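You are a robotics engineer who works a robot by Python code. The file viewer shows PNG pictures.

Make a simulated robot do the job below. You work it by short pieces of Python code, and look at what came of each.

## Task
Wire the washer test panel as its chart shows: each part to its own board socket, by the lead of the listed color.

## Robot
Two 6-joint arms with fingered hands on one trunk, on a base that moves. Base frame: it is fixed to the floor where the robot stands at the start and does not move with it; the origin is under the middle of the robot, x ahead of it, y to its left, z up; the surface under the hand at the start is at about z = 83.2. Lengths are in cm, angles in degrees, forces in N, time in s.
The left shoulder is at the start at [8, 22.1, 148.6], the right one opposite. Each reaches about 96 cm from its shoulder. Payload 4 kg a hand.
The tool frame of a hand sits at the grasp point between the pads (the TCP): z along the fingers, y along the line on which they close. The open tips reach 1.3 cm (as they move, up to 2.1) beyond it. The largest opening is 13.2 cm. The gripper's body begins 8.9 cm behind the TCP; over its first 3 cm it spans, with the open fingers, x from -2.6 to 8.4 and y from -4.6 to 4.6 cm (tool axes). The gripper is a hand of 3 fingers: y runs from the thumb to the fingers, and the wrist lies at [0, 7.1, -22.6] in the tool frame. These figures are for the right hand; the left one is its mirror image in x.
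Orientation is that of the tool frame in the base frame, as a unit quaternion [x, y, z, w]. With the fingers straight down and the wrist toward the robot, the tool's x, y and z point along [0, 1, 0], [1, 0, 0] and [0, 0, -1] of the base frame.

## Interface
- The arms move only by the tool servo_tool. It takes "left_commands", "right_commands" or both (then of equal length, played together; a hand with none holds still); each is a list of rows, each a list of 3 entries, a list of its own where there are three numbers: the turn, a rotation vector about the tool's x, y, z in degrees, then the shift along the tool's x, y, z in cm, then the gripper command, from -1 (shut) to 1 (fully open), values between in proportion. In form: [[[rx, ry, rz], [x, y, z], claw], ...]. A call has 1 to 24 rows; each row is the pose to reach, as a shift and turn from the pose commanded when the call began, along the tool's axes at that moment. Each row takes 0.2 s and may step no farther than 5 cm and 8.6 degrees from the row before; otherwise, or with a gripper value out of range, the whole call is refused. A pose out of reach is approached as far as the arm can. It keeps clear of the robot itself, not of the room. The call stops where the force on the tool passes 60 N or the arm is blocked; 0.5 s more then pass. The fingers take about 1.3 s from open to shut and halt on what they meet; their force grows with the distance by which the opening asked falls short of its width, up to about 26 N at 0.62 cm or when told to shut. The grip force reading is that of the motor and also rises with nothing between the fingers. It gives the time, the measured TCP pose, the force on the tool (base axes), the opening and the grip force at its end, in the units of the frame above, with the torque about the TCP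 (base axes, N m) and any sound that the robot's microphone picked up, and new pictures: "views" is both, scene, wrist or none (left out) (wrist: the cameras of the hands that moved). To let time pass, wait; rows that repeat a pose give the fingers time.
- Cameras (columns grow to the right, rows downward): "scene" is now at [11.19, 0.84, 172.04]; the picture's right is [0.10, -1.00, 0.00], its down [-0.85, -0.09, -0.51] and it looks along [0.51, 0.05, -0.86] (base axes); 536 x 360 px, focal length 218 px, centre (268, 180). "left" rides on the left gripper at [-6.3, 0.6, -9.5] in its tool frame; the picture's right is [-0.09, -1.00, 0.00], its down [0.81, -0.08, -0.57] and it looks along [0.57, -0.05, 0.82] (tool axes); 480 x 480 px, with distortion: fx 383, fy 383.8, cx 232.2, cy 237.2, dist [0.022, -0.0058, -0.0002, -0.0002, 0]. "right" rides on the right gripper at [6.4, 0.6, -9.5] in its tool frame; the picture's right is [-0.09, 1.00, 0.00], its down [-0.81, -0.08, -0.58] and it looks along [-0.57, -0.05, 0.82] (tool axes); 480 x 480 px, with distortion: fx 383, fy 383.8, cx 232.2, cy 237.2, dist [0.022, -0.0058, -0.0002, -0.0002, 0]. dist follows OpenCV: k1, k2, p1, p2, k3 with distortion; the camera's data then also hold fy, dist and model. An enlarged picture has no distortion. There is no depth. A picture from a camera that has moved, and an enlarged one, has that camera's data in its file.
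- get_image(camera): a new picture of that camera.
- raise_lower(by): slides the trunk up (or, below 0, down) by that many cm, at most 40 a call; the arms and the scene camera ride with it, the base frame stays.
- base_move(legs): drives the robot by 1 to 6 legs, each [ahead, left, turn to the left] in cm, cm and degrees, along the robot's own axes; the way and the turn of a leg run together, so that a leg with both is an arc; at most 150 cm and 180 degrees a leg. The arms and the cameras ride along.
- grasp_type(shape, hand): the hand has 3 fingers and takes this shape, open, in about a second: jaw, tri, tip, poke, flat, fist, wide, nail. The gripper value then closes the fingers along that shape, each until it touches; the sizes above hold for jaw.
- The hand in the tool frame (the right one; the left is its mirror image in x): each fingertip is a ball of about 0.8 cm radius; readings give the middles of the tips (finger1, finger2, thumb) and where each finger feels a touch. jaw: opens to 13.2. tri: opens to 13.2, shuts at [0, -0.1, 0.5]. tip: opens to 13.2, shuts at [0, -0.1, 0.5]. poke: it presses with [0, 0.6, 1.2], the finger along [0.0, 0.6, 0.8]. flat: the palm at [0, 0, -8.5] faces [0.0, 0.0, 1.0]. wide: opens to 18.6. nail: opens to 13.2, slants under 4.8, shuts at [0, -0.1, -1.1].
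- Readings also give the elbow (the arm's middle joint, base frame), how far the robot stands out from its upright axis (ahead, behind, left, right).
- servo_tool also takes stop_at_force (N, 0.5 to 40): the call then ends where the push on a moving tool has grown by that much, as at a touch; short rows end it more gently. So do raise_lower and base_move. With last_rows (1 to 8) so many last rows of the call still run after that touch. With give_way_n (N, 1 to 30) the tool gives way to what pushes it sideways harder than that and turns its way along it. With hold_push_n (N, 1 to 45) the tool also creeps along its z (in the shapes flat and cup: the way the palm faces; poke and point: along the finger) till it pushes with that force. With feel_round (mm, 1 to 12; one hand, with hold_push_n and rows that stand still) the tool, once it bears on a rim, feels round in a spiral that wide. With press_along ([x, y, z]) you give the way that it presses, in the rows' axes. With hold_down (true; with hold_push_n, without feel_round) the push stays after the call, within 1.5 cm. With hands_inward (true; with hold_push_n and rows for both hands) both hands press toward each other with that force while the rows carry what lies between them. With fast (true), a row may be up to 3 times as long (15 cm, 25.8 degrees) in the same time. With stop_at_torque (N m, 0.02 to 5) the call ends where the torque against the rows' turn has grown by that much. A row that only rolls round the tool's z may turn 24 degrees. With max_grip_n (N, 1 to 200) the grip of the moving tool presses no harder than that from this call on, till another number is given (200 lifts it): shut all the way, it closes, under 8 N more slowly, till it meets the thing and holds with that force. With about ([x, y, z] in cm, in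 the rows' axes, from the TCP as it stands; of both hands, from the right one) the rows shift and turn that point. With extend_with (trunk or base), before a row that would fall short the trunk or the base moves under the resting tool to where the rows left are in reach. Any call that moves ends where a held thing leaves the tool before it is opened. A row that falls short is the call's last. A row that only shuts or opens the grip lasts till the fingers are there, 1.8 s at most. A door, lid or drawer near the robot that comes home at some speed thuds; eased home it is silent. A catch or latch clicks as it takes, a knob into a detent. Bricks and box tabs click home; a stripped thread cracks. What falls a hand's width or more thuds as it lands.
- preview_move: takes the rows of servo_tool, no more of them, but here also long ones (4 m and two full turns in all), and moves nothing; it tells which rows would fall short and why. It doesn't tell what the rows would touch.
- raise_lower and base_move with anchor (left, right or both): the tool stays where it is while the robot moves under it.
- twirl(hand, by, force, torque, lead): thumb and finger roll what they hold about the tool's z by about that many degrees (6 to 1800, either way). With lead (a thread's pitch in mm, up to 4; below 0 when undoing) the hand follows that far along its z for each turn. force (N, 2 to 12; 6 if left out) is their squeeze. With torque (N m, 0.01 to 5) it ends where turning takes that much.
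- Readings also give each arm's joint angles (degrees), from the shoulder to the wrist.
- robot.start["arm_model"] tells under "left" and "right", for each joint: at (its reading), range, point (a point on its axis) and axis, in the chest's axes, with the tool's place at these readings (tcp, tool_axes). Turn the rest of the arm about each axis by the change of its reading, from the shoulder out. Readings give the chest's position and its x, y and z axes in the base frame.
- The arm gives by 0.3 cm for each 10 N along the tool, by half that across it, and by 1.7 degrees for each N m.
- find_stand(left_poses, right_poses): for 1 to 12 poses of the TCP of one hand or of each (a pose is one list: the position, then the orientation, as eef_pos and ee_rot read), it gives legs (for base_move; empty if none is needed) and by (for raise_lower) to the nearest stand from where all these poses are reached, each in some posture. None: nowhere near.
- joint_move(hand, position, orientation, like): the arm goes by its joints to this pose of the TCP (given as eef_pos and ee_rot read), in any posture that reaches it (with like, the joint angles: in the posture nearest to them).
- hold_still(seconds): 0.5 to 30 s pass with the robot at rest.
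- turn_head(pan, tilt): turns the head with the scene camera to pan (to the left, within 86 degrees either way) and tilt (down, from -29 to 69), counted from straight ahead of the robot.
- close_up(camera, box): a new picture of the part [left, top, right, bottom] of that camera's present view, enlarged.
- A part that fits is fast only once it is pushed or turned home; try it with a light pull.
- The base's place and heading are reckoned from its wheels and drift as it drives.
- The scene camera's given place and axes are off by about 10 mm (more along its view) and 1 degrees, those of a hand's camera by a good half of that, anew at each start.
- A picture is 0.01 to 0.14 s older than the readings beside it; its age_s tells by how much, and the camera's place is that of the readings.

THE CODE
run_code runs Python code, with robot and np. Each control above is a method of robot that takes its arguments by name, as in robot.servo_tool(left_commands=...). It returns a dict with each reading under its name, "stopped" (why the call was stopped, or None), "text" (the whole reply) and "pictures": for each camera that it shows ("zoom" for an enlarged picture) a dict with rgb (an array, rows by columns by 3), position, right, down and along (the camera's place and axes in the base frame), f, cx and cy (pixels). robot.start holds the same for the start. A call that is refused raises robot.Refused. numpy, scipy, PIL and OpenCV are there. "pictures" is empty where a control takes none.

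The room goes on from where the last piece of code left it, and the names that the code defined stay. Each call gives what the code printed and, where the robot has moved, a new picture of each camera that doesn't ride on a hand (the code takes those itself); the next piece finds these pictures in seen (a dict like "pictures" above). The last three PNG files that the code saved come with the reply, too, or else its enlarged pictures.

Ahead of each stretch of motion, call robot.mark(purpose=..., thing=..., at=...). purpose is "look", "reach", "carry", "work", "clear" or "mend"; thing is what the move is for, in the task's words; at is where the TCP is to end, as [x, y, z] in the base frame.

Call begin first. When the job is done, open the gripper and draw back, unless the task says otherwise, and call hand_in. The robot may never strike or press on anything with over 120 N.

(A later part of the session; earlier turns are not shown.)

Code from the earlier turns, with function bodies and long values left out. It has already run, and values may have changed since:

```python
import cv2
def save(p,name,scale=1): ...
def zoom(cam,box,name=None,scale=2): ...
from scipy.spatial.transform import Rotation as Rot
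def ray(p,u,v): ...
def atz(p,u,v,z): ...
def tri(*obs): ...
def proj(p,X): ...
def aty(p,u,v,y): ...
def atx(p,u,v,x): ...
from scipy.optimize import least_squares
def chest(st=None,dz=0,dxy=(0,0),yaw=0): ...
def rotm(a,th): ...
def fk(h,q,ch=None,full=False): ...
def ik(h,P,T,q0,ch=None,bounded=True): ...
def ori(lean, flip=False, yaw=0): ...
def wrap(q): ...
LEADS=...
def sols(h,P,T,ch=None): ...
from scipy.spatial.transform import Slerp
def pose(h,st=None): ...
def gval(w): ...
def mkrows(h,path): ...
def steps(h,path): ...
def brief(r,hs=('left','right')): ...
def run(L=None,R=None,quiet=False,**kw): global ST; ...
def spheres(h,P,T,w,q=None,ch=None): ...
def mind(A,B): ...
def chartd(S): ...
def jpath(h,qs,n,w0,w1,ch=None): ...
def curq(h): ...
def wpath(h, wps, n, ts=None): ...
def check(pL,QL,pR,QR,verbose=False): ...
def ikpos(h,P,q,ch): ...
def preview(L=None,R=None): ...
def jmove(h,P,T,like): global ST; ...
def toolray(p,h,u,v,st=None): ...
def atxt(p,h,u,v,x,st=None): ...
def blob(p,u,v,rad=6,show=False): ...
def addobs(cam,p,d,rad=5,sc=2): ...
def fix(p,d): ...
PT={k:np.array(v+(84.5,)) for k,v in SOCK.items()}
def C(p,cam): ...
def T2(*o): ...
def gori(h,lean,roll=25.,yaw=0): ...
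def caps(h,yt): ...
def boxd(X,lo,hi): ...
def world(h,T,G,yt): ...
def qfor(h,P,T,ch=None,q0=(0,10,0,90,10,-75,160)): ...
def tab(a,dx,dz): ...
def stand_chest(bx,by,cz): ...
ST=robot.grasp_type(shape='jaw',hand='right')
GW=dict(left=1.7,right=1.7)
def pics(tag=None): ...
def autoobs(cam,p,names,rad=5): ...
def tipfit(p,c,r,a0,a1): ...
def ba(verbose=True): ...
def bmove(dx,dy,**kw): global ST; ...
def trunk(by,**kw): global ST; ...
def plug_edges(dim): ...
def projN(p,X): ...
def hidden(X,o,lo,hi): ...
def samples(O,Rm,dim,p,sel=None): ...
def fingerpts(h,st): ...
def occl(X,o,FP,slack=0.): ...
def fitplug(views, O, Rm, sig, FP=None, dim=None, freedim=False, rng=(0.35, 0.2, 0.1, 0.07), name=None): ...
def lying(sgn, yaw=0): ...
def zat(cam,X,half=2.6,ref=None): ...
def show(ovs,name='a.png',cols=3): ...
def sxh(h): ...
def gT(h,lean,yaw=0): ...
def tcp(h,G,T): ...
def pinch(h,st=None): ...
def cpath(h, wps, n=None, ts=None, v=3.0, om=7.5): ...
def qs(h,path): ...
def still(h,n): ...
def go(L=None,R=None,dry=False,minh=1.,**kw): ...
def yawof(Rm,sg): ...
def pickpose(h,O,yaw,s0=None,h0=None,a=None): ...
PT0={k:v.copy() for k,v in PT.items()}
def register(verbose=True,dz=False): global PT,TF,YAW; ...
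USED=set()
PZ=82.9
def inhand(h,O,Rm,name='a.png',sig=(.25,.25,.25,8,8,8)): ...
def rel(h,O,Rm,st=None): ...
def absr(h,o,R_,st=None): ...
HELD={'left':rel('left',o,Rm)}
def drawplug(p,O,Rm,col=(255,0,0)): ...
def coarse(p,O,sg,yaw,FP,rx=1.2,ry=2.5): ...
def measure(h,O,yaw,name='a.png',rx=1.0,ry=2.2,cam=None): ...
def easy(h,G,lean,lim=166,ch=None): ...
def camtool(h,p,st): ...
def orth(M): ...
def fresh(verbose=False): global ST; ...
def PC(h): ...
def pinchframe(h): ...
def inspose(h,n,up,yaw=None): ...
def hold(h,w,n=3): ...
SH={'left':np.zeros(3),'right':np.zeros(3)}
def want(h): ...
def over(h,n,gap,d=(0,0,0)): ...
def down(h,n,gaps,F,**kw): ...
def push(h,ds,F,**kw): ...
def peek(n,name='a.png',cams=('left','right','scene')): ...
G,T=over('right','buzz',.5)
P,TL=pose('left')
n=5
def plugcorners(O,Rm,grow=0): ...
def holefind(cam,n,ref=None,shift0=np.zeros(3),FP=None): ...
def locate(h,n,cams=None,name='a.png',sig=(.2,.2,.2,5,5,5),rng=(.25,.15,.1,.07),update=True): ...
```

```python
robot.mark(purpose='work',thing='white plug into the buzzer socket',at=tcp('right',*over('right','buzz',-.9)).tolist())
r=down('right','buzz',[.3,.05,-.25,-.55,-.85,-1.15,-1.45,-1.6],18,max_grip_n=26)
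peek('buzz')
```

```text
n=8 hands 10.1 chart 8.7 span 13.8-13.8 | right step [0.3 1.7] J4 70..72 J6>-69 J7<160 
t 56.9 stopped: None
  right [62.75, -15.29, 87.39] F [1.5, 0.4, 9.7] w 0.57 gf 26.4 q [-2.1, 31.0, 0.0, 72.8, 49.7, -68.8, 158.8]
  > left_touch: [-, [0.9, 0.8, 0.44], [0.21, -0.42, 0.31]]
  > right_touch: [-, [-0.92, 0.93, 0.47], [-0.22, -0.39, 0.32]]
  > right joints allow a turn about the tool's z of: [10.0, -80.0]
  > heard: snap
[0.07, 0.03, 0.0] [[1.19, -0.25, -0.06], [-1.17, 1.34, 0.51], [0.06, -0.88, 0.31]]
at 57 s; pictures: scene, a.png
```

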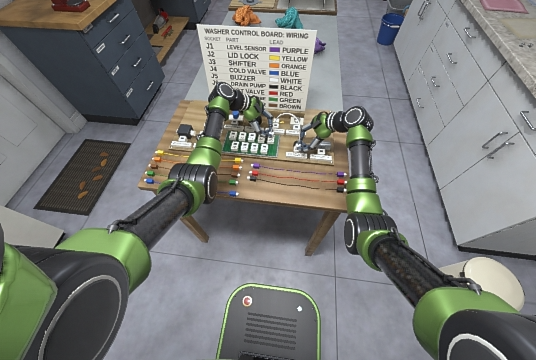

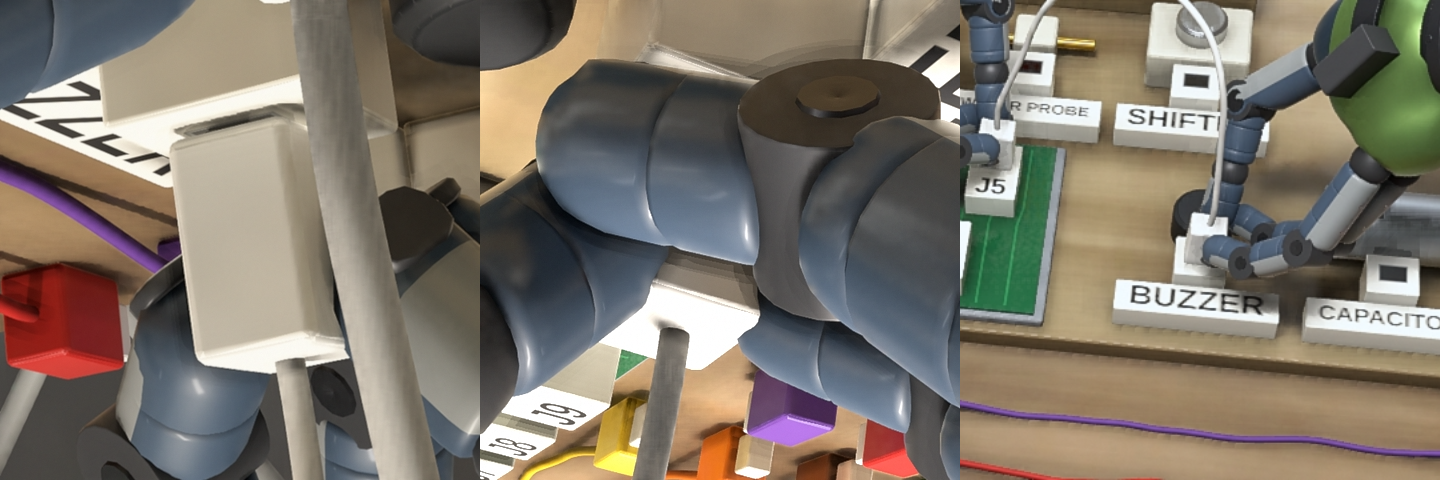

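```python
USED.add('buzz');DONE=['white']
def arch(c,n=40,Lc=29.6):
    a,b=[PT[k]+[0,0,2.45] for k in LEADS[c]];t=np.linspace(0,1,n)[:,None]
    def cur(H): return (1-t)**3*a+3*(1-t)**2*t*(a+[0,0,H])+3*(1-t)*t**2*(b+[0,0,H])+t**3*b
    lo,hi=0,30
    for _ in range(20):
        H=(lo+hi)/2
        if np.linalg.norm(np.diff(cur(H),axis=0),axis=1).sum()>Lc: hi=H
        else: lo=H
    return cur(H)
def handpts(h,G,T,w=.7):
    P=tcp(h,G,T);W=caps(h,w/2+.8);X=np.vstack([W[k] for k in('thumb','pinch','spare','cam')]+[[[0,0,-11.5,3.8],[0,1.5,-15,4.],[0,4,-19,4.2],[0,7.1,-22.6,5.5],[sxh(h)*4.8,.6,-11.5,.9]]])
    X=np.c_[X[:,:3]@T.T+P,X[:,3]];w_=X[-2,:3]
    return np.vstack([X,[np.r_[w_+[-d,0,-.3*d],4.5] for d in(6,12)]])
names=[c for c in LEADS];Mx={}
for j in names:
    H=[handpts(h,*inspose(h,n,0)) for h,n in zip(('left','right'),LEADS[j])]
    for i in names:
        if i==j: continue
        A=arch(i);Mx[i,j]=[max(0,-(np.linalg.norm(A[:,None]-X[None,:,:3],axis=2)-X[:,3]-.15).min()) for X in H]
print('present \\ inserted',names)
for i in names: print(f'{i:7s}',' '.join('    -    ' if i==j else f'{Mx[i,j][0]:4.1f}/{Mx[i,j][1]:<4.1f}' for j in names),'top',arch(i)[:,2].max().round(1))
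import itertools
res=[]
for o in itertools.permutations([c for c in names if c!='white']):
    full=('white',)+o;cost=sum(sum(Mx[full[a],full[b]]) for b in range(1,9) for a in range(b));ix={c:k for k,c in enumerate(o)}
    pk=0
    for c,nb in dict(green=('blue','brown'),brown=('green','orange'),orange=('brown','yellow'),red=('black','purple')).items(): pk+=2.5*all(ix[k]>ix[c] for k in nb)
    pk+=3*(ix['yellow']<ix['orange'])+1.5*(ix['green']<ix['blue'])+1*(ix['black']<ix['red'])
    res.append((round(cost+pk,1),round(cost,1),o))
res.sort();print(*res[:12],sep='\n')
```

```text
present \ inserted ['white', 'blue', 'yellow', 'orange', 'purple', 'green', 'brown', 'black', 'red']
white       -      0.0/1.3   0.0/1.1   0.0/0.0   0.0/1.2   0.0/0.0   0.0/0.0   0.0/0.0   0.0/0.0  top 100.3
blue     3.0/0.0      -      0.0/2.3   0.0/0.0   0.0/0.0   0.0/0.0   0.1/0.0   0.0/0.0   0.0/0.0  top 99.3
yellow   0.0/0.0   0.0/0.0      -      1.7/0.0   0.0/0.0   0.6/0.0   0.0/0.0   0.0/0.7   0.0/0.0  top 98.8
orange   0.9/0.0   0.0/1.0   0.0/2.8      -      0.0/0.3   0.3/0.6   0.0/0.0   0.0/0.0   0.0/0.0  top 97.2
purple   0.4/0.0   0.0/0.0   0.0/0.0   3.2/0.0      -      0.0/0.0   0.0/0.0   0.0/0.0   0.0/0.0  top 100.8
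green    0.0/0.0   0.0/0.0   0.0/3.2   0.0/0.0   0.0/0.9      -      0.0/0.0   0.0/2.4   0.0/1.4  top 99.5
brown    0.0/0.1   0.0/0.0   0.0/0.0   0.0/0.0   0.0/0.0   0.0/0.0      -      0.0/0.0   0.0/0.0  top 95.4
black    0.0/0.0   0.0/0.0   0.1/0.0   0.0/0.0   0.0/0.0   0.0/0.0   0.0/0.0      -      0.0/0.0  top 95.4
red      0.0/0.0   1.0/0.0   0.0/0.0   2.0/0.0   0.8/0.0   1.8/0.0   0.2/0.0   0.0/0.0      -     top 96.6
(np.float64(12.7), np.float64(8.7), ('black', 'yellow', 'blue', 'green', 'brown', 'orange', 'purple', 'red'))
(np.float64(12.7), np.float64(8.7), ('black', 'yellow', 'blue', 'green', 'orange', 'brown', 'purple', 'red'))
(np.float64(12.7), np.float64(8.7), ('black', 'yellow', 'blue', 'green', 'orange', 'purple', 'brown', 'red'))
(np.float64(12.7), np.float64(8.7), ('black', 'yellow', 'blue', 'orange', 'brown', 'purple', 'green', 'red'))
(np.float64(12.7), np.float64(8.7), ('black', 'yellow', 'blue', 'orange', 'purple', 'brown', 'green', 'red'))
(np.float64(12.7), np.float64(8.7), ('black', 'yellow', 'blue', 'orange', 'purple', 'green', 'brown', 'red'))
(np.float64(12.7), np.float64(9.7), ('yellow', 'blue', 'orange', 'brown', 'purple', 'red', 'black', 'green'))
(np.float64(12.7), np.float64(9.7), ('yellow', 'blue', 'orange', 'purple', 'brown', 'red', 'black', 'green'))
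(np.float64(12.8), np.float64(8.8), ('black', 'yellow', 'blue', 'green', 'orange', 'purple', 'red', 'brown'))
(np.float64(12.8), np.float64(9.8), ('yellow', 'blue', 'orange', 'purple', 'red', 'black', 'brown', 'green'))
(np.float64(12.8), np.float64(9.8), ('yellow', 'blue', 'orange', 'purple', 'red', 'black', 'green', 'brown'))
(np.float64(12.8), np.float64(9.8), ('yellow', 'blue', 'orange', 'purple', 'red', 'brown', 'black', 'green'))
at 57 s; pictures: none, as the robot has not moved
```

```python
def plan_stand(PL,PR,pref=None,j7=165,j4=(48,136),wz=1.5,fixz=False):
    b=ST['robot x, y, heading'];x0=np.array([b[0],b[1],chest()[1][2]]);pref=x0 if pref is None else np.array(pref,float)
    def Q(x):
        ch=stand_chest(*x);return np.array([np.r_[qfor(h,tcp(h,G,T),T,ch)] if 0 else np.r_[(lambda r:np.r_[r[0],r[1]])(qfor(h,tcp(h,G,T),T,ch))] for h,L in(('left',PL),('right',PR)) for G,T in L])
    def f(x):
        q=Q(x);return np.r_[(x-pref)*[.15,.1,50 if fixz else .15*wz],np.maximum(q[:,6]-j7,0)*2,np.maximum(j4[0]-q[:,3],0),np.maximum(q[:,3]-j4[1],0),np.maximum(-108-q[:,5],0),q[:,7]*5,max(x[0]-6,0)*3]
    s=least_squares(f,pref,diff_step=None,x_scale=5,max_nfev=12,jac=lambda x:np.array([(f(x+.3*e)-f(x))/.3 for e in np.eye(3)]).T)
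    q=Q(s.x);print('stand',s.x,'J7',q[:,6].round(),'J4',q[:,3].round());return s.x
PLUG0=dict(yellow=((55.2,42.0),(55.2,7.3)),orange=((51.9,42.0),(51.9,7.3)),brown=((48.55,42.0),(48.55,7.3)),green=((45.2,42),(45.25,7.3)),blue=((41.8,40.9),(40.6,6.2)),
 purple=((53.7,2.2),(53.7,-32.3)),red=((50.35,2.2),(50.35,-32.3)),black=((48,2.3),(47.05,-32.3)))
PLUG0={k:[np.array([*a,PZ]) for a in v] for k,v in PLUG0.items()}
def pickstand(c,**kw):
    P=[[pickpose(h,O,0)[:2]] for h,O in zip(('left','right'),PLUG0[c])];return plan_stand(*P,pref=[ST['robot x, y, heading'][0],(PLUG0[c][0][1]+PLUG0[c][1][1])/2,chest()[1][2]],**kw)
st=pickstand('yellow')
def archclear(pL,pR,done=None,off=np.zeros(3)):
    out=[]
    for h,p in(('left',pL),('right',pR)):
        if not p: continue
        m=(9,None,None)
        for k,(P,T,g) in enumerate(p):
            X=handpts(h,P+off+T@PC(h),T,(g+1)*6.6)
            for c in done or DONE:
                d=(np.linalg.norm(arch(c)[3:-3,None]-X[None,:,:3],axis=2)-X[:,3]-.15).min()
                if d<m[0]: m=(round(d,1),c,k)
        out.append((h,m))
    print('arches',out)
def release(dzL=0,dzR=0,hs=('left','right')):
    A={}
    for h,dz in zip(('left','right'),(dzL,dzR)):
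        if h not in hs: continue
        P,T=pose(h);A[h[0].upper()]=[(P+[0,0,dz*.8],T,gval(.9)),(P+[0,0,dz+.15],T,gval(1.45)),(P+[0,0,dz+.3],T,gval(1.45)),(P+[0,0,dz+.4],T,gval(1.45))];HELD.pop(h,None)
    r=go(**A);fresh();return r
robot.mark(purpose='clear',thing='white lead',at=(pose('left')[0]+[0,3,6]).tolist())
r=release(-.25,.7);print(r['left_fingertips'],r['right_fingertips'])
b=ST['robot x, y, heading'];off=np.array([st[0]-b[0],st[1]-b[1],0]);print(off)
GLy,TLy,Rm=pickpose('left',PLUG0['yellow'][0],0);GRy,TRy,Rm2=pickpose('right',PLUG0['yellow'][1],0)
gl,gr=pinch('left'),pinch('right');n=18
eL=GLy+[-2,-2.5,8]-off;eR=GRy+[-2,1,10]-off
a=gl+[-5,5,8];b_=gr+[-4,-7,8]
pL=cpath('left',[(gl+[0,1.2,2.6],pose('left')[1],1.6),(a,easy('left',a,18)[0],1.9),(eL,easy('left',eL,-35)[0],1.9)],n=n,ts=[.16,.45,1])
pR=cpath('right',[(gr+[0,-1.2,2.6],pose('right')[1],1.6),(b_,easy('right',b_,-22)[0],1.9),(eR,easy('right',eR,-5)[0],1.9)],n=n,ts=[.16,.45,1])
archclear(pL,pR);go(pL,pR,dry=True);peek('J5');peek('buzz','b.png')
```

```text
stand [ -5.99  24.65 130.47] J7 [164. 163.] J4 [72. 73.]
t 58.8 stopped: None
  left [67.9, -2.44, 87.56] F [-0.1, -0.8, -1.3] w 1.29 gf 0.1 q [2.2, 43.5, 0.0, 52.0, 52.9, -69.6, 150.3]
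  right [62.66, -15.39, 87.92] F [-0.3, 0.1, -0.2] w 1.4 gf 0.1 q [-2.2, 31.1, 0.0, 73.7, 49.0, -69.5, 159.7]
  > right_touch: [-, [-0.78, 0.8, 0.45], -]
  > left joints allow a turn about the tool's z of: [30.0, -10.0]
  > right joints allow a turn about the tool's z of: [10.0, -90.0]
[[-1.23, 1.22, 0.36], [1.24, 1.53, 0.6], [0.02, -1.48, 0.4]] [[1.16, 0.23, 0.01], [-1.18, 1.46, 0.41], [0.01, -1.3, 0.14]]
[ 0.   36.23  0.  ]
arches [('left', (np.float64(1.7), 'white', 2)), ('right', (np.float64(1.6), 'white', 2))]
n=18 hands 10.2 chart 9.0 span 14.4-28.4 | left step [2.  6.7] J4 51..99 J6>-97 J7<165 | right step [2.1 3.1] J4 74..106 J6>-96 J7<165
at 59 s; pictures: scene, a.png, b.png
```

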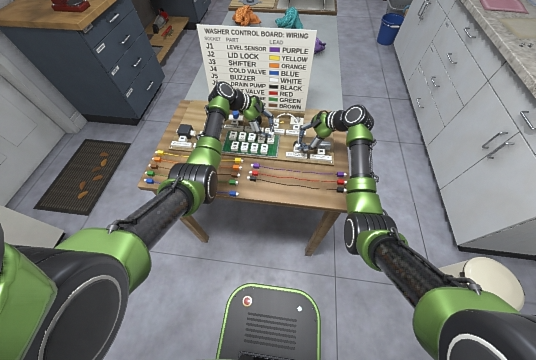

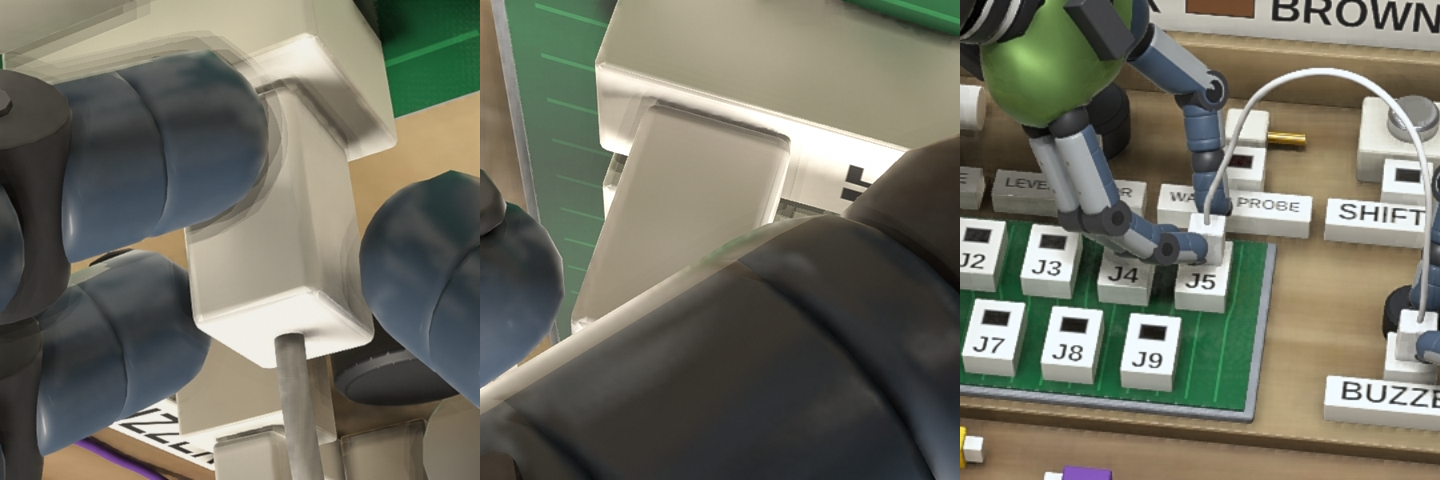

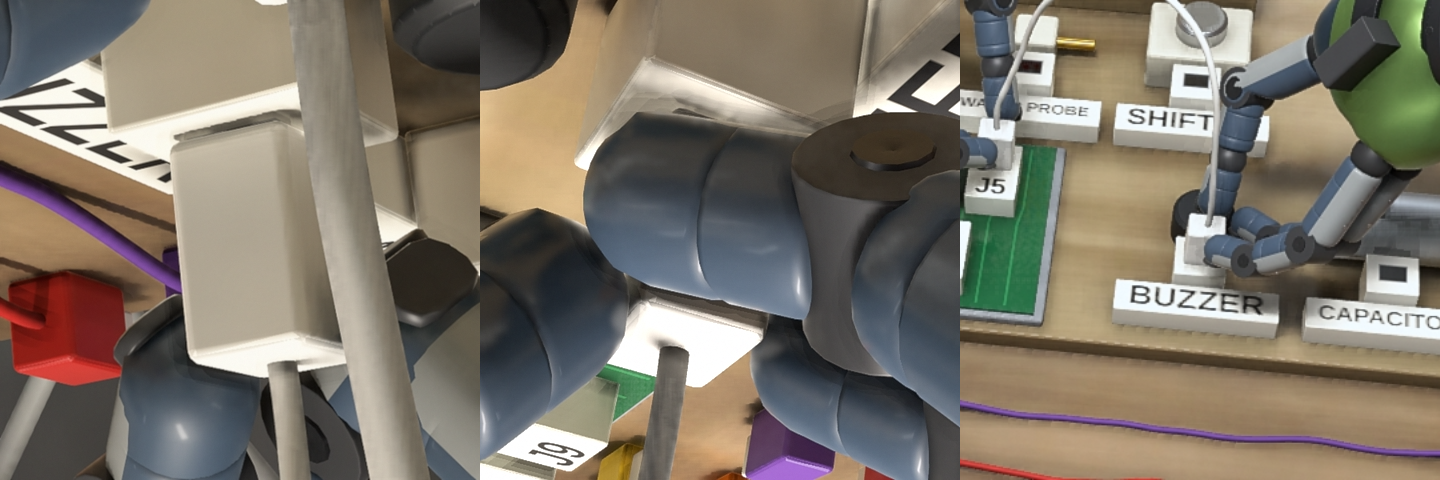

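```python
for s in (.3,.5,.7): archclear(pL[-1:],pR[-1:],off=off*s)
r=go(pL,pR)
robot.mark(purpose='reach',thing='yellow lead',at=tcp('left',GLy,TLy).tolist())
bmove(off[0],off[1]);fresh()
def register(verbose=True,rad=7):
    global PT,TF,YAW
    ref=robot.get_image(camera='scene')['pictures']['scene'];q=C(ref,'scene');UV=np.array([proj(q,PT[n]) for n in PT]);res=[]
    u0,u1=UV[:,0].min()-8,UV[:,0].max()+8;vm=(UV[:,1].min()+UV[:,1].max())/2
    for a in(u0,(u0+u1)/2-5):
        wd=(u1-u0)/2+5;p=robot.close_up(camera='scene',box=[int(a),int(vm-wd*.336),int(a+wd),int(vm+wd*.336)])['pictures']['zoom'];z=C(p,'scene')
        for n in PT:
            if n in USED: continue
            uv=proj(z,PT[n])
            if not(15<uv[0]<520 and 15<uv[1]<345): continue
            b=blob(p,uv[0],uv[1],rad)
            exp=1.25*(z['f']/np.linalg.norm(PT[n]-z['position']))**2*.72
            if b is not None and .55*exp<b[1]<1.5*exp: res.append((n,z,b[0]))
    c0=np.array([65,5,0.]);tf=lambda x,X:rotm([0,0,1],np.radians(x[2]))@(X-c0)+c0+[x[0],x[1],0]
    def f(x): return np.r_[np.concatenate([(proj(z,tf(x,PT0[n]))-uv)/z['f']*90/.04 for n,z,uv in res]),(x[2]-YAW)/.5]
    s=least_squares(f,np.r_[XREG],loss='cauchy');XREG[:]=s.x;PT={n:tf(s.x,PT0[n]) for n in PT0}
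    TF=lambda X,x=s.x.copy():tf(x,np.array(X,float));YAW=s.x[2]
    if verbose: print('register',s.x,sorted({r_[0] for r_ in res}),'res',np.round(np.median(np.abs(s.fun))*.04,3),np.round(np.abs(s.fun).max()*.04,2))
XREG=np.array([-.14,-.11,-.15]);register(rad=10)
Lp,Rp=pics();save(Lp,'a.png',2);save(Rp,'b.png',2);save(zat('scene',np.array([60,12,86.]),half=26),'c.png',2)
```

```text
arches [('left', (9, None, None)), ('right', (np.float64(3.5), 'white', 0))]
arches [('left', (9, None, None)), ('right', (np.float64(5.7), 'white', 0))]
arches [('left', (9, None, None)), ('right', (np.float64(5.8), 'white', 0))]
n=18 hands 10.2 chart 9.0 span 14.4-28.4 | left step [2.  6.7] J4 51..99 J6>-97 J7<165 | right step [2.1 3.1] J4 74..106 J6>-96 J7<165 
t 63.2 stopped: None
  left [53.52, 1.59, 91.92] F [0.1, 0.5, -0.3] w 1.9 gf 0.1 q [-23.0, 24.9, 0.0, 96.6, -24.0, -95.8, 159.0]
  right [53.81, -26.84, 93.49] F [0.1, 0.5, -0.5] w 1.87 gf 0.1 q [-1.4, 22.8, 0.0, 106.9, 20.9, -95.6, 164.5]
  > left joints allow a turn about the tool's z of: [50.0, -10.0]
  > right joints allow a turn about the tool's z of: [10.0, -50.0]
base [-5.51, 24.65, -0.7] None
register [-0.11 -0.57 -0.35] ['J1', 'J3', 'J6', 'cap', 'cold', 'lid'] res 0.007 0.08
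at 66 s; pictures: scene, a.png, b.png, c.png
```

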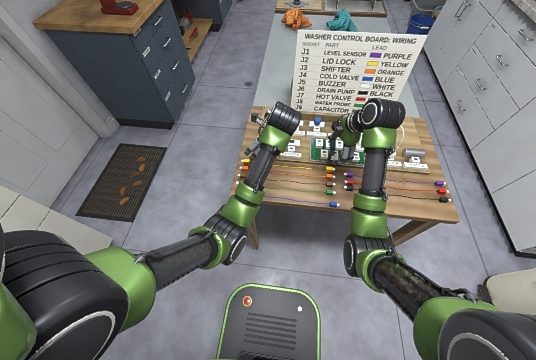

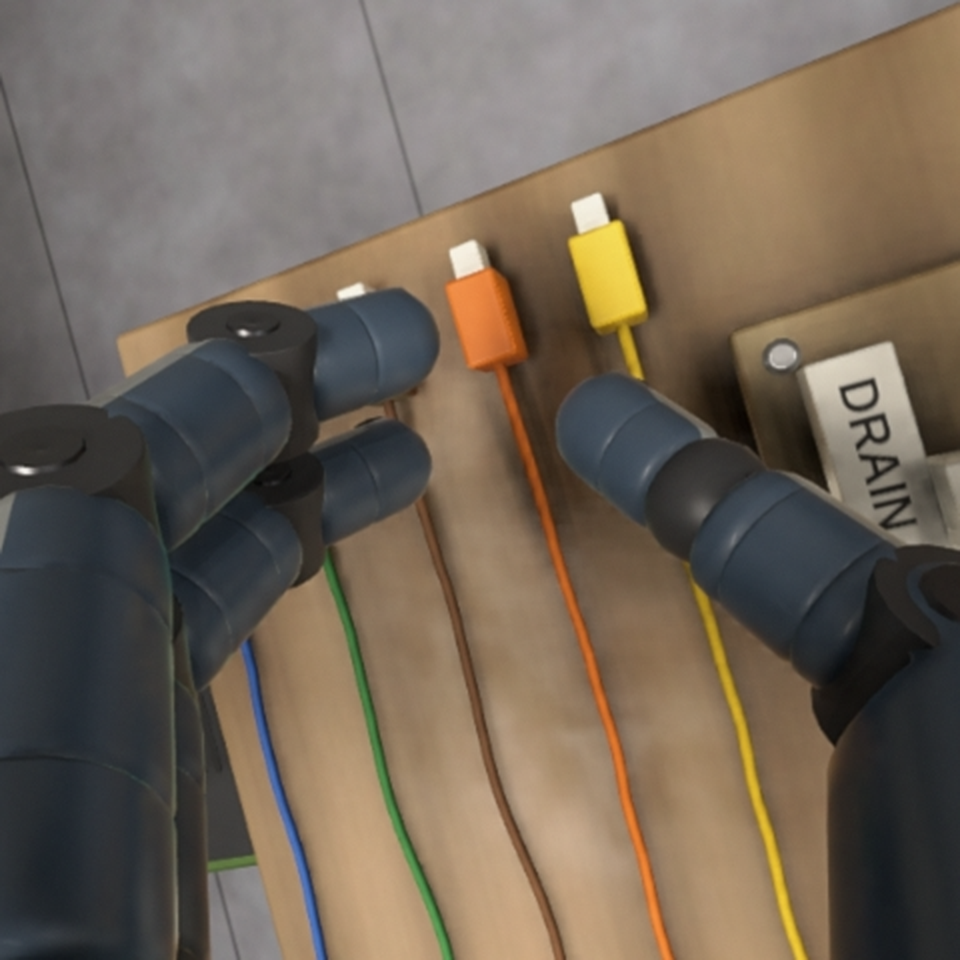

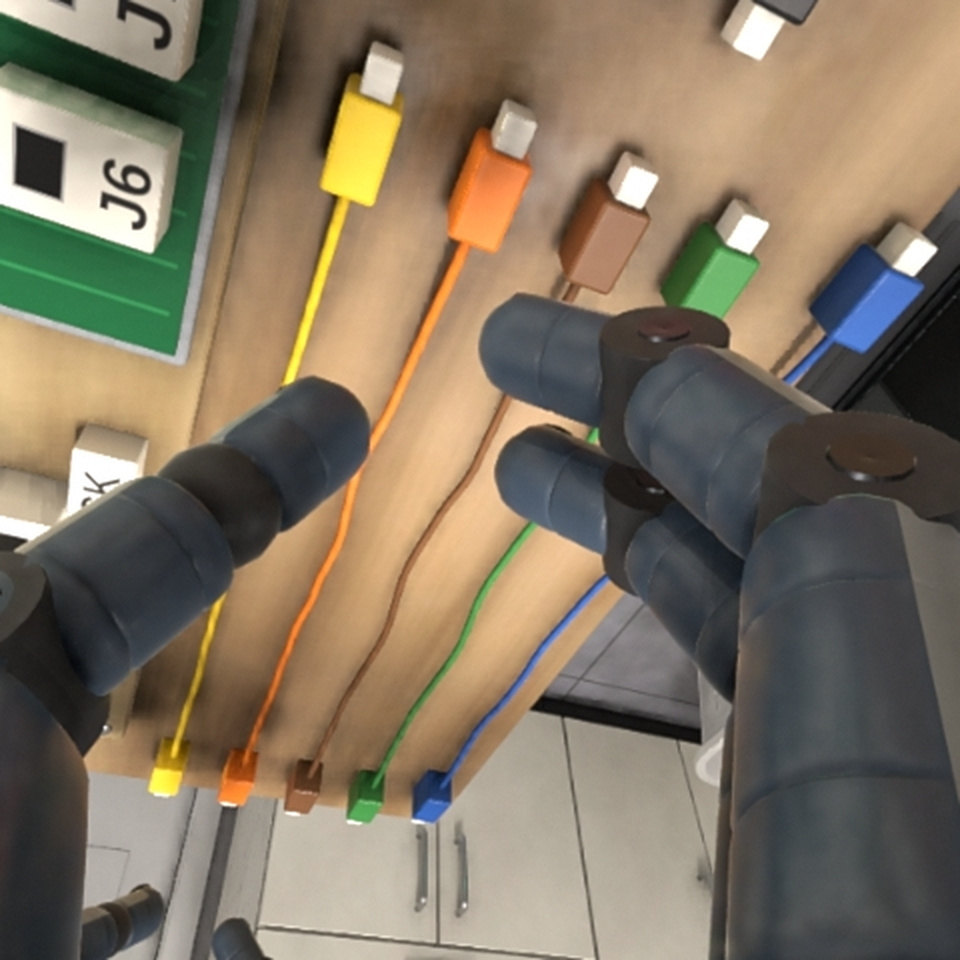

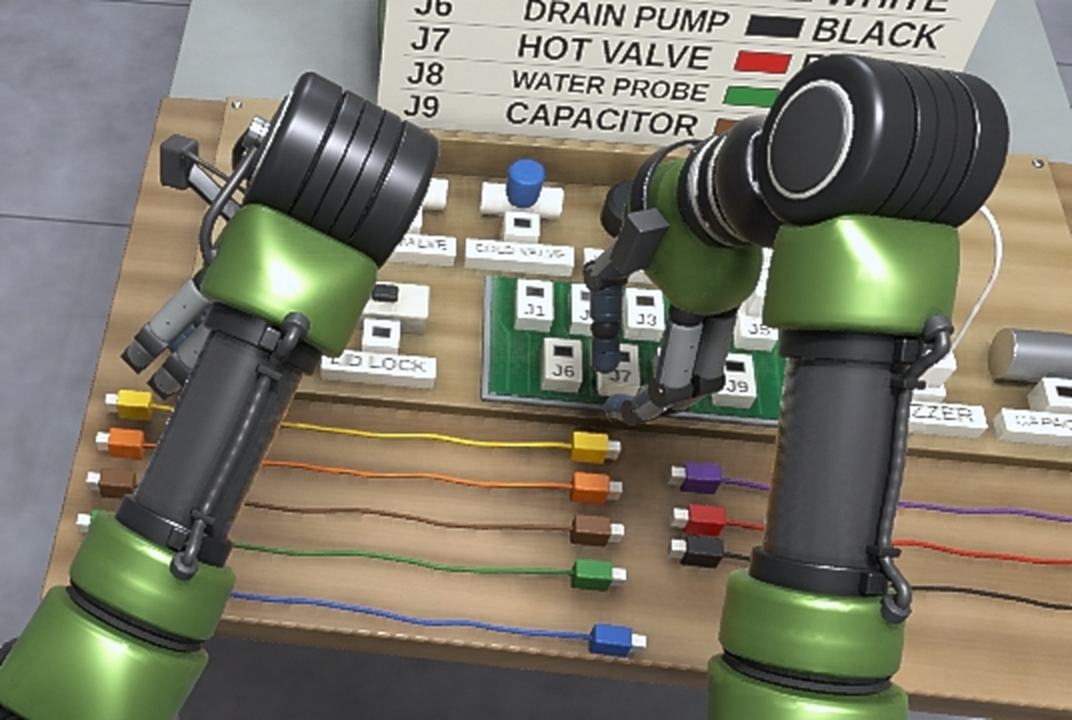

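```python
def caps(h,yt):
    sx=sxh(h);L={}
    for n,x in(('spare',1.2*sx),('pinch',-1.2*sx)): L[n]=[((x,yt,.5),.8),((x,yt+1.5,-1.4),.88),((x,4.0+.4*(yt-1.3),-4.5),1.0),((x,2.6,-9),1.05)]
    L['thumb']=[((0,-yt-.05,.35),.87),((0,-yt-1.05,-1.3),.9),((0,-3.9-.4*(yt-1.3),-4.3),1.15),((0,-3,-8.5),1.2)];out={}
    for n,l in L.items(): out[n]=np.array([np.r_[np.array(a)*(1-s)+np.array(b)*s,ra*(1-s)+rb*s] for (a,ra),(b,rb) in zip(l[:-1],l[1:]) for s in np.linspace(0,1,9)])
    out['cam']=np.array([[sx*7,.6,-10.3,1.7]]);out['body']=np.array([[0,0,-11.5,4.0]]);return out
def wcaps(h,G,T,w):
    P=tcp(h,G,T);return {n:np.c_[v[:,:3]@T.T+P,v[:,3]] for n,v in caps(h,w/2+.8).items()}
OLy,ywL,q=measure('left',TF(PLUG0['yellow'][0]),0,rx=.8,ry=1);Oo,_,_=measure('left',TF(PLUG0['orange'][0]),0,name='b.png',rx=.8,ry=1)
ORy,ywR,q=measure('right',TF(PLUG0['yellow'][1]),0,name='c.png',rx=.8,ry=1)
p=C(Lp,'left');pc=atz(p,732/2,337/2,83.2);print('panel corner',pc,'label',atz(p,799/2,367/2,85.0));p=C(Rp,'right');print('edge',atz(p,262/2,100/2,83.2),atz(p,192/2,440/2,83.2))
def pbox(O,sg): return (O[0]-.7,min(O[1],O[1]-sg*2.4),82),(O[0]+.7,max(O[1],O[1]-sg*2.4),83.8)
for a in(45,50,55):
  for h0 in(.35,.5):
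    for s0 in (1.7,1.9):
      G,T,Rm=pickpose('left',OLy,ywL,s0,h0,a);W=wcaps('left',G,T,1.7)
      print(a,h0,s0,'panel %.2f label %.2f orange %.2f'%(boxd(W['thumb'],(pc[0],0,82),(80,pc[1],83.2)),boxd(W['thumb'],(pc[0]+1,28,82),(pc[0]+3.2,pc[1]-1,85)),boxd(W['pinch'],*pbox(Oo,1))))
```

```text
left plug [55.77 41.27 82.9 ] yaw -0.1 [ 0.97 95.  ]
left plug [52.38 41.28 82.9 ] yaw 0.1 [ 0.94 88.  ]
right plug [55.53  6.9  82.9 ] yaw -0.9 [  0.91 107.  ]
panel corner [58.2  37.74 83.2 ] label [59.18 36.52 85.  ]
edge [57.96  7.95 83.2 ] [57.89 18.81 83.2 ]
45 0.35 1.7 panel -0.28 label -1.27 orange -0.17
45 0.35 1.9 panel -0.37 label -1.27 orange -0.17
45 0.5 1.7 panel -0.14 label -1.12 orange -0.09
45 0.5 1.9 panel -0.23 label -1.18 orange -0.09
50 0.35 1.7 panel -0.42 label -1.41 orange -0.18
50 0.35 1.9 panel -0.50 label -1.41 orange -0.18
50 0.5 1.7 panel -0.28 label -1.39 orange -0.10
50 0.5 1.9 panel -0.36 label -1.39 orange -0.10
55 0.35 1.7 panel -0.56 label -1.61 orange -0.20
55 0.35 1.9 panel -0.61 label -1.61 orange -0.20
55 0.5 1.7 panel -0.43 label -1.58 orange -0.12
55 0.5 1.9 panel -0.49 label -1.58 orange -0.12
at 66 s; pictures: a.png, b.png, c.png
```

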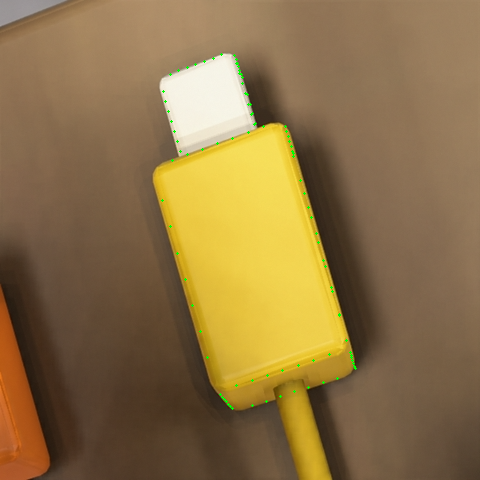

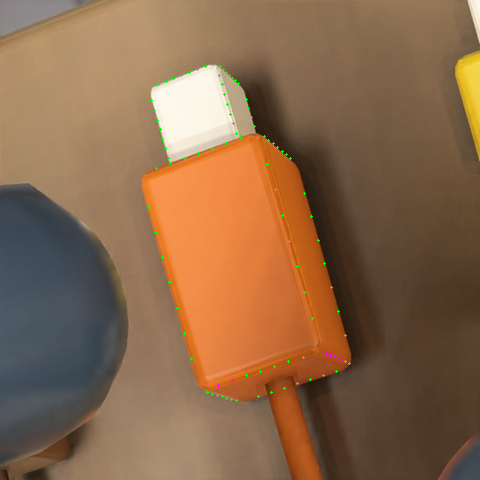

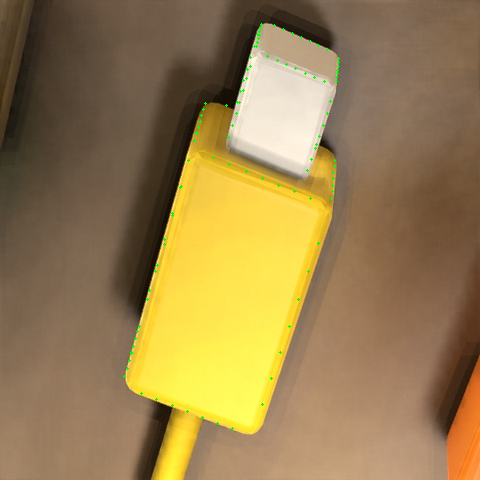

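```python
PK={}
def enter(h,O,yaw,dx=0,w=1.75,n=None,other=None,**kw):
    G,T,Rm=pickpose(h,O,yaw,**kw);G=G+[dx,0,0];g0=pinch(h);far=np.linalg.norm(g0-G)
    robot.mark(purpose='reach',thing=f'{CUR} lead, {h} plug',at=tcp(h,G,T).tolist())
    n=n or int(np.clip(4+far*.55,6,14));p=cpath(h,[(G+Rm@[1.7,1.0,0],T,w),(G,T,w)],n=n,ts=[1-3/n,1]);A={h[0].upper():p}
    r=go(**A,quiet=True);fresh();print('entered',h,r['stopped'],'F',r[h+'_contact_force'],[l for l in r['text'].split('\n') if l.startswith(h+'_touch')])
    o,yw,q=measure(h,O,yaw,ry=0);PK[h]=(o,yw,q,kw);print('pinch - wanted',pinch(h)-pickpose(h,o,yw,**kw)[0]);return o,yw,q
def grip(h,F=20):
    o,yw,q,kw=PK[h];G,T,Rm=pickpose(h,o,yw,**kw);P=tcp(h,G,T)
    r=go(**{h[0].upper():[(P,T,gval(w)) for w in(1.5,.9,.2,.2,.2)]},max_grip_n=F,quiet=True)
    HELD[h]=(T.T@(o-P),T.T@Rm);fresh();print('grip',h,'w',r[h+'_gripper_width'],'gf',r[h+'_gripper_force'],r[h+'_fingertips'],[l for l in r['text'].split('\n') if l.startswith(h+'_touch')]);return r
CUR='orange'
o,yw,q=enter('left',Oo,0.1)
save(robot.get_image(camera='left')['pictures']['left'],'b.png',2)
```

```text
n=8 hands 4.9 chart 23.5 span 28.6-32.5 | left step [2.  6.3] J4 78..91 J6>-93 J7<164 
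entered left None F [0.7, -1.2, 2.9] ['left_touch: [-, -, [0.47, -1.71, 1.4]]']
left plug [52.38 41.42 82.9 ] yaw 0.3 [ 0.99 74.  ]
pinch - wanted [0.04 0.04 0.03]
at 68 s; pictures: scene, a.png, b.png
```

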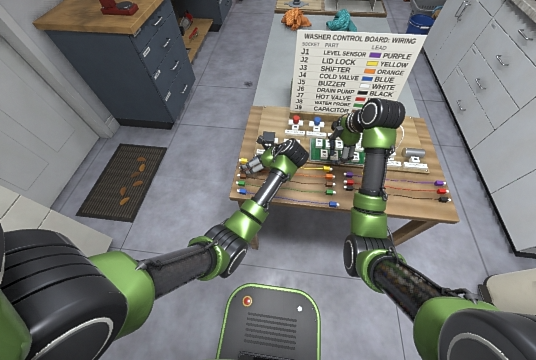

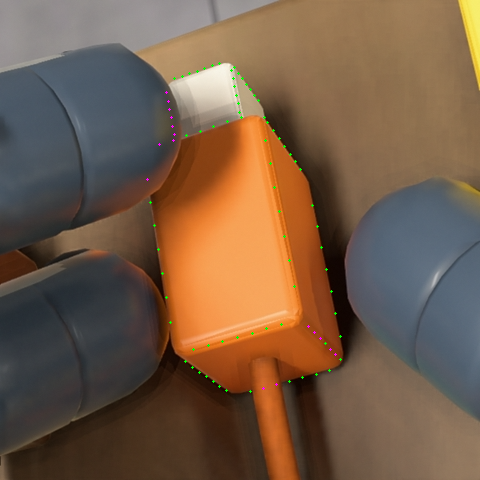

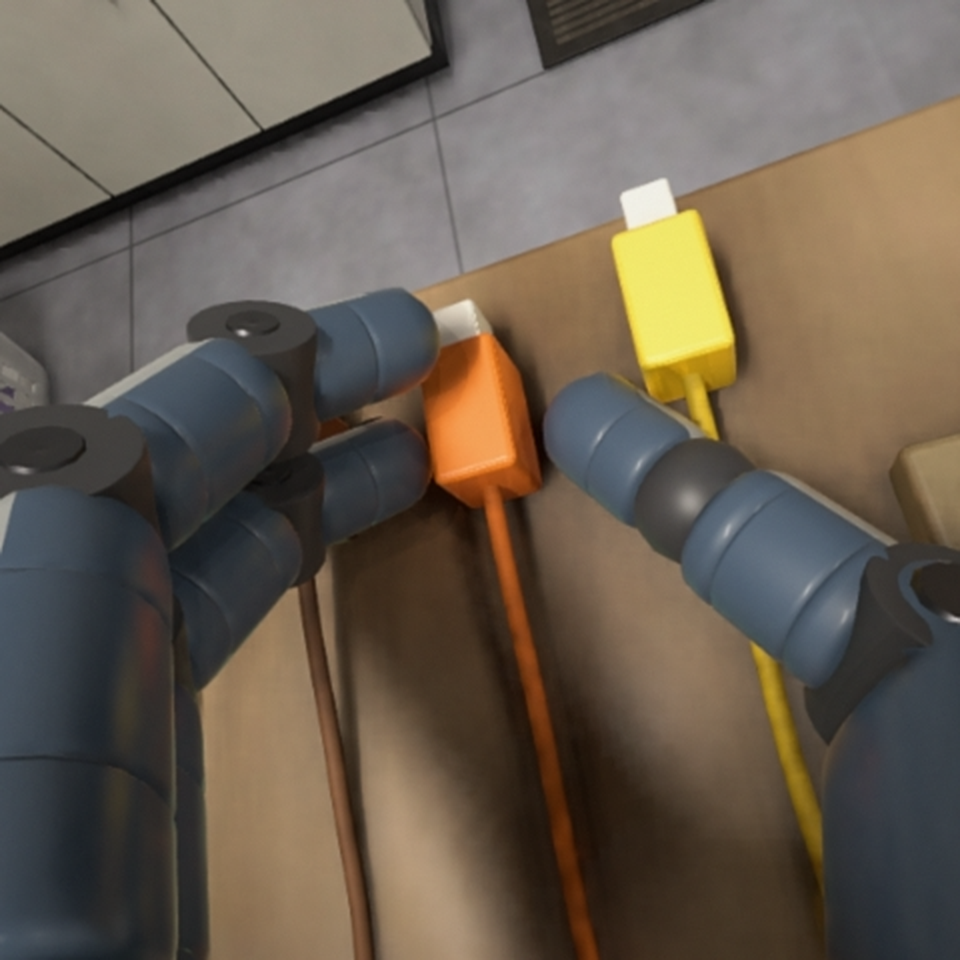

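```python
def oth(h): return 'left' if h=='right' else 'right'
def tipup(h,OB,yawB,pull=1.5,lean=12,dA=(0,0,0)):
    # h holds its plug on the table: tip it up while the other hand leans in over its own plug
    k=oth(h);sg=1 if h=='left' else -1;g0=pinch(h);n=11
    a=g0+[0,-sg*.15,1.6];b=g0+[0,-sg*.45,3.4]+np.array(dA);Tb,_=easy(h,b,sg*lean)
    pA=cpath(h,[(a,Rot.from_rotvec([-sg*np.radians(9),0,0]).as_matrix()@pose(h)[1],GW[h]),(b,Tb,GW[h])],n=n,ts=[.18,1])
    G,T,Rm=pickpose(k,np.array(OB)+[0,sg*pull,0],yawB);e=G+Rm@[1.6,4.5,0];g=pinch(k);Te=gT(k,sg*38,yawB)
    m=g+(e-g)*.35;Tm=Slerp([0,1],Rot.from_matrix([pose(k)[1],Te]))(.25).as_matrix()
    pB=cpath(k,[(m,Tm,1.75),(e,Te,1.75)],n=n,ts=[.45,1])
    robot.mark(purpose='reach',thing=f'{CUR} lead, {k} plug',at=tcp(k,G,T).tolist())
    r=go(**{h[0].upper():pA,k[0].upper():pB},quiet=True);fresh();print('tipup',r['stopped'],'w',r[h+'_gripper_width'],'gf',r[h+'_gripper_force'],[l for l in r['text'].split('\n') if '_touch' in l or 'heard' in l])
    return measure(k,np.array(OB)+[0,sg*pull,0],yawB)
OB,ywB,q=measure('right',TF(PLUG0['orange'][1]),0,name='c.png',rx=.8,ry=1)
r=grip('left')
if r['left_gripper_width']>.5 and r['left_gripper_force']>10:
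    OB,ywB,q=tipup('left',OB,ywB)
Lp,Rp=pics();show([Lp['rgb'].astype('uint8'),Rp['rgb'].astype('uint8')],'b.png')
```

```text
right plug [52.18  6.91 82.9 ] yaw -0.2 [ 0.93 96.  ]
grip left w 1.1 gf 19.8 [[-1.22, 0.45, 0.16], [1.15, 1.43, 0.52], [0.02, -0.88, 0.09]] ['left_touch: [[-0.7, 0.22, 1.01], [0.87, 0.92, 0.37], [0.3, -0.28, 0.21]]']
n=11 hands 7.2 chart 23.8 span 28.0-32.2 | left step [0.9 7.8] J4 83..103 J6>-89 J7<162 | right step [0.8 6.9] J4 92..105 J6>-95 J7<164 
tipup None w 0.8 gf 19.3 ['left_touch: [-, [0.85, 0.99, 0.55], [0.19, -0.21, 0.21]]']
right plug [52.14  8.05 82.9 ] yaw 2.2 [ 0.98 90.  ]
at 73 s; pictures: scene, c.png, a.png, b.png
```

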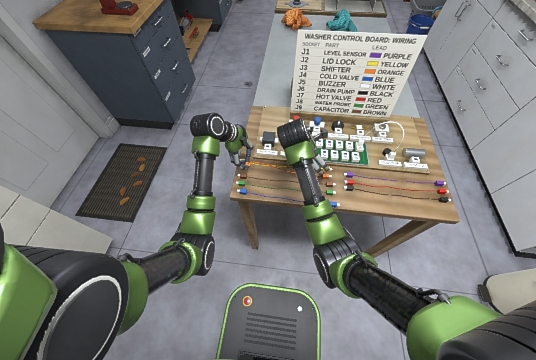

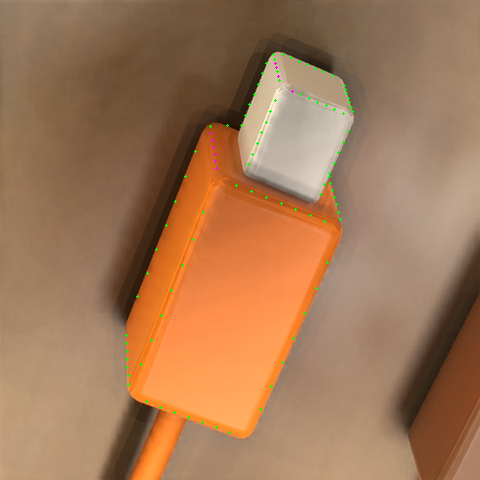

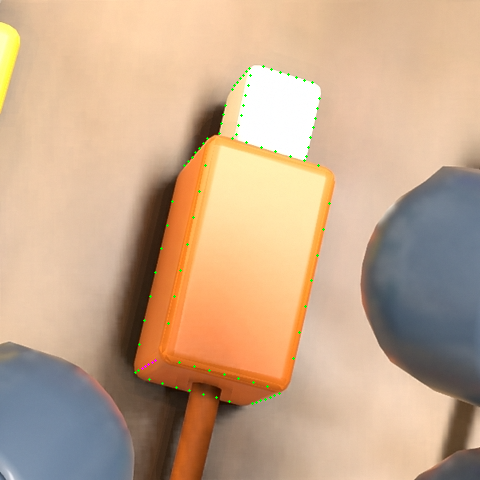

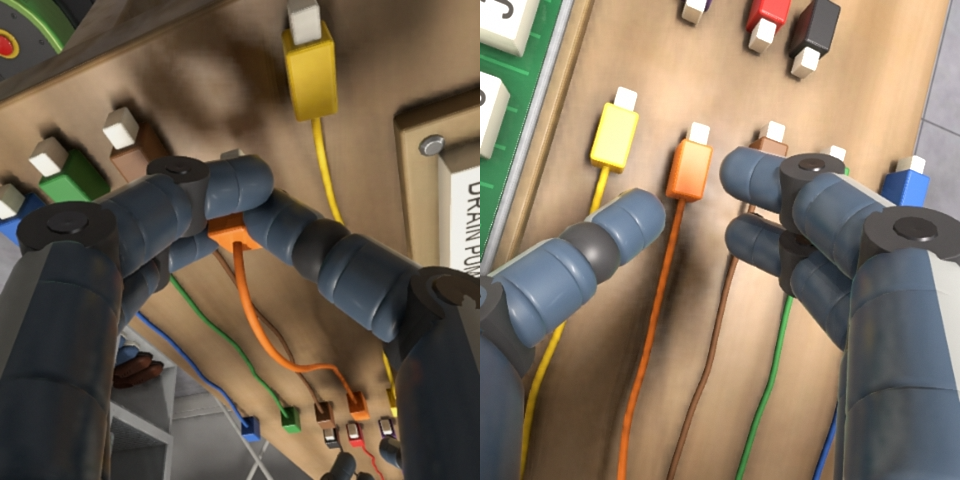

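```python
o,yw,q=enter('right',OB,ywB)
if q[0]>.8 and np.linalg.norm(pinch('right')-pickpose('right',o,yw)[0])<.5:
    r=grip('right')
def insstand(c,**kw):
    a,b=LEADS[c];P=[[inspose(h,n,u) for u in(0,3)] for h,n in(('left',a),('right',b))]
    return plan_stand(*P,pref=[ST['robot x, y, heading'][0],(PT[a][1]+PT[b][1])/2,chest()[1][2]],**kw)
st=insstand(CUR)
Lp,Rp=pics();show([Lp['rgb'].astype('uint8'),Rp['rgb'].astype('uint8')],'b.png')
save(zat('scene',np.array([65,-7,90.]),half=14),'c.png',2)
```

```text
entered right None F [0.4, 1.6, 0.7] ['right_touch: [-, -, [-0.56, -1.84, 1.44]]']
right plug [52.15  8.17 82.9 ] yaw 1.0 [ 0.93 72.  ]
pinch - wanted [ 0.05 -0.03  0.09]
grip right w 1.02 gf 19.8 [[1.12, 0.09, 0.01], [-1.25, 1.44, 0.5], [-0.06, -0.64, 0.04]] ['right_touch: [-, [-0.85, 1.08, 0.41], [-0.18, -0.15, 0.17]]']
stand [ -2.63  -7.89 126.5 ] J7 [158. 162. 154. 158.] J4 [73. 76. 49. 53.]
at 77 s; pictures: scene, a.png, b.png, c.png
```

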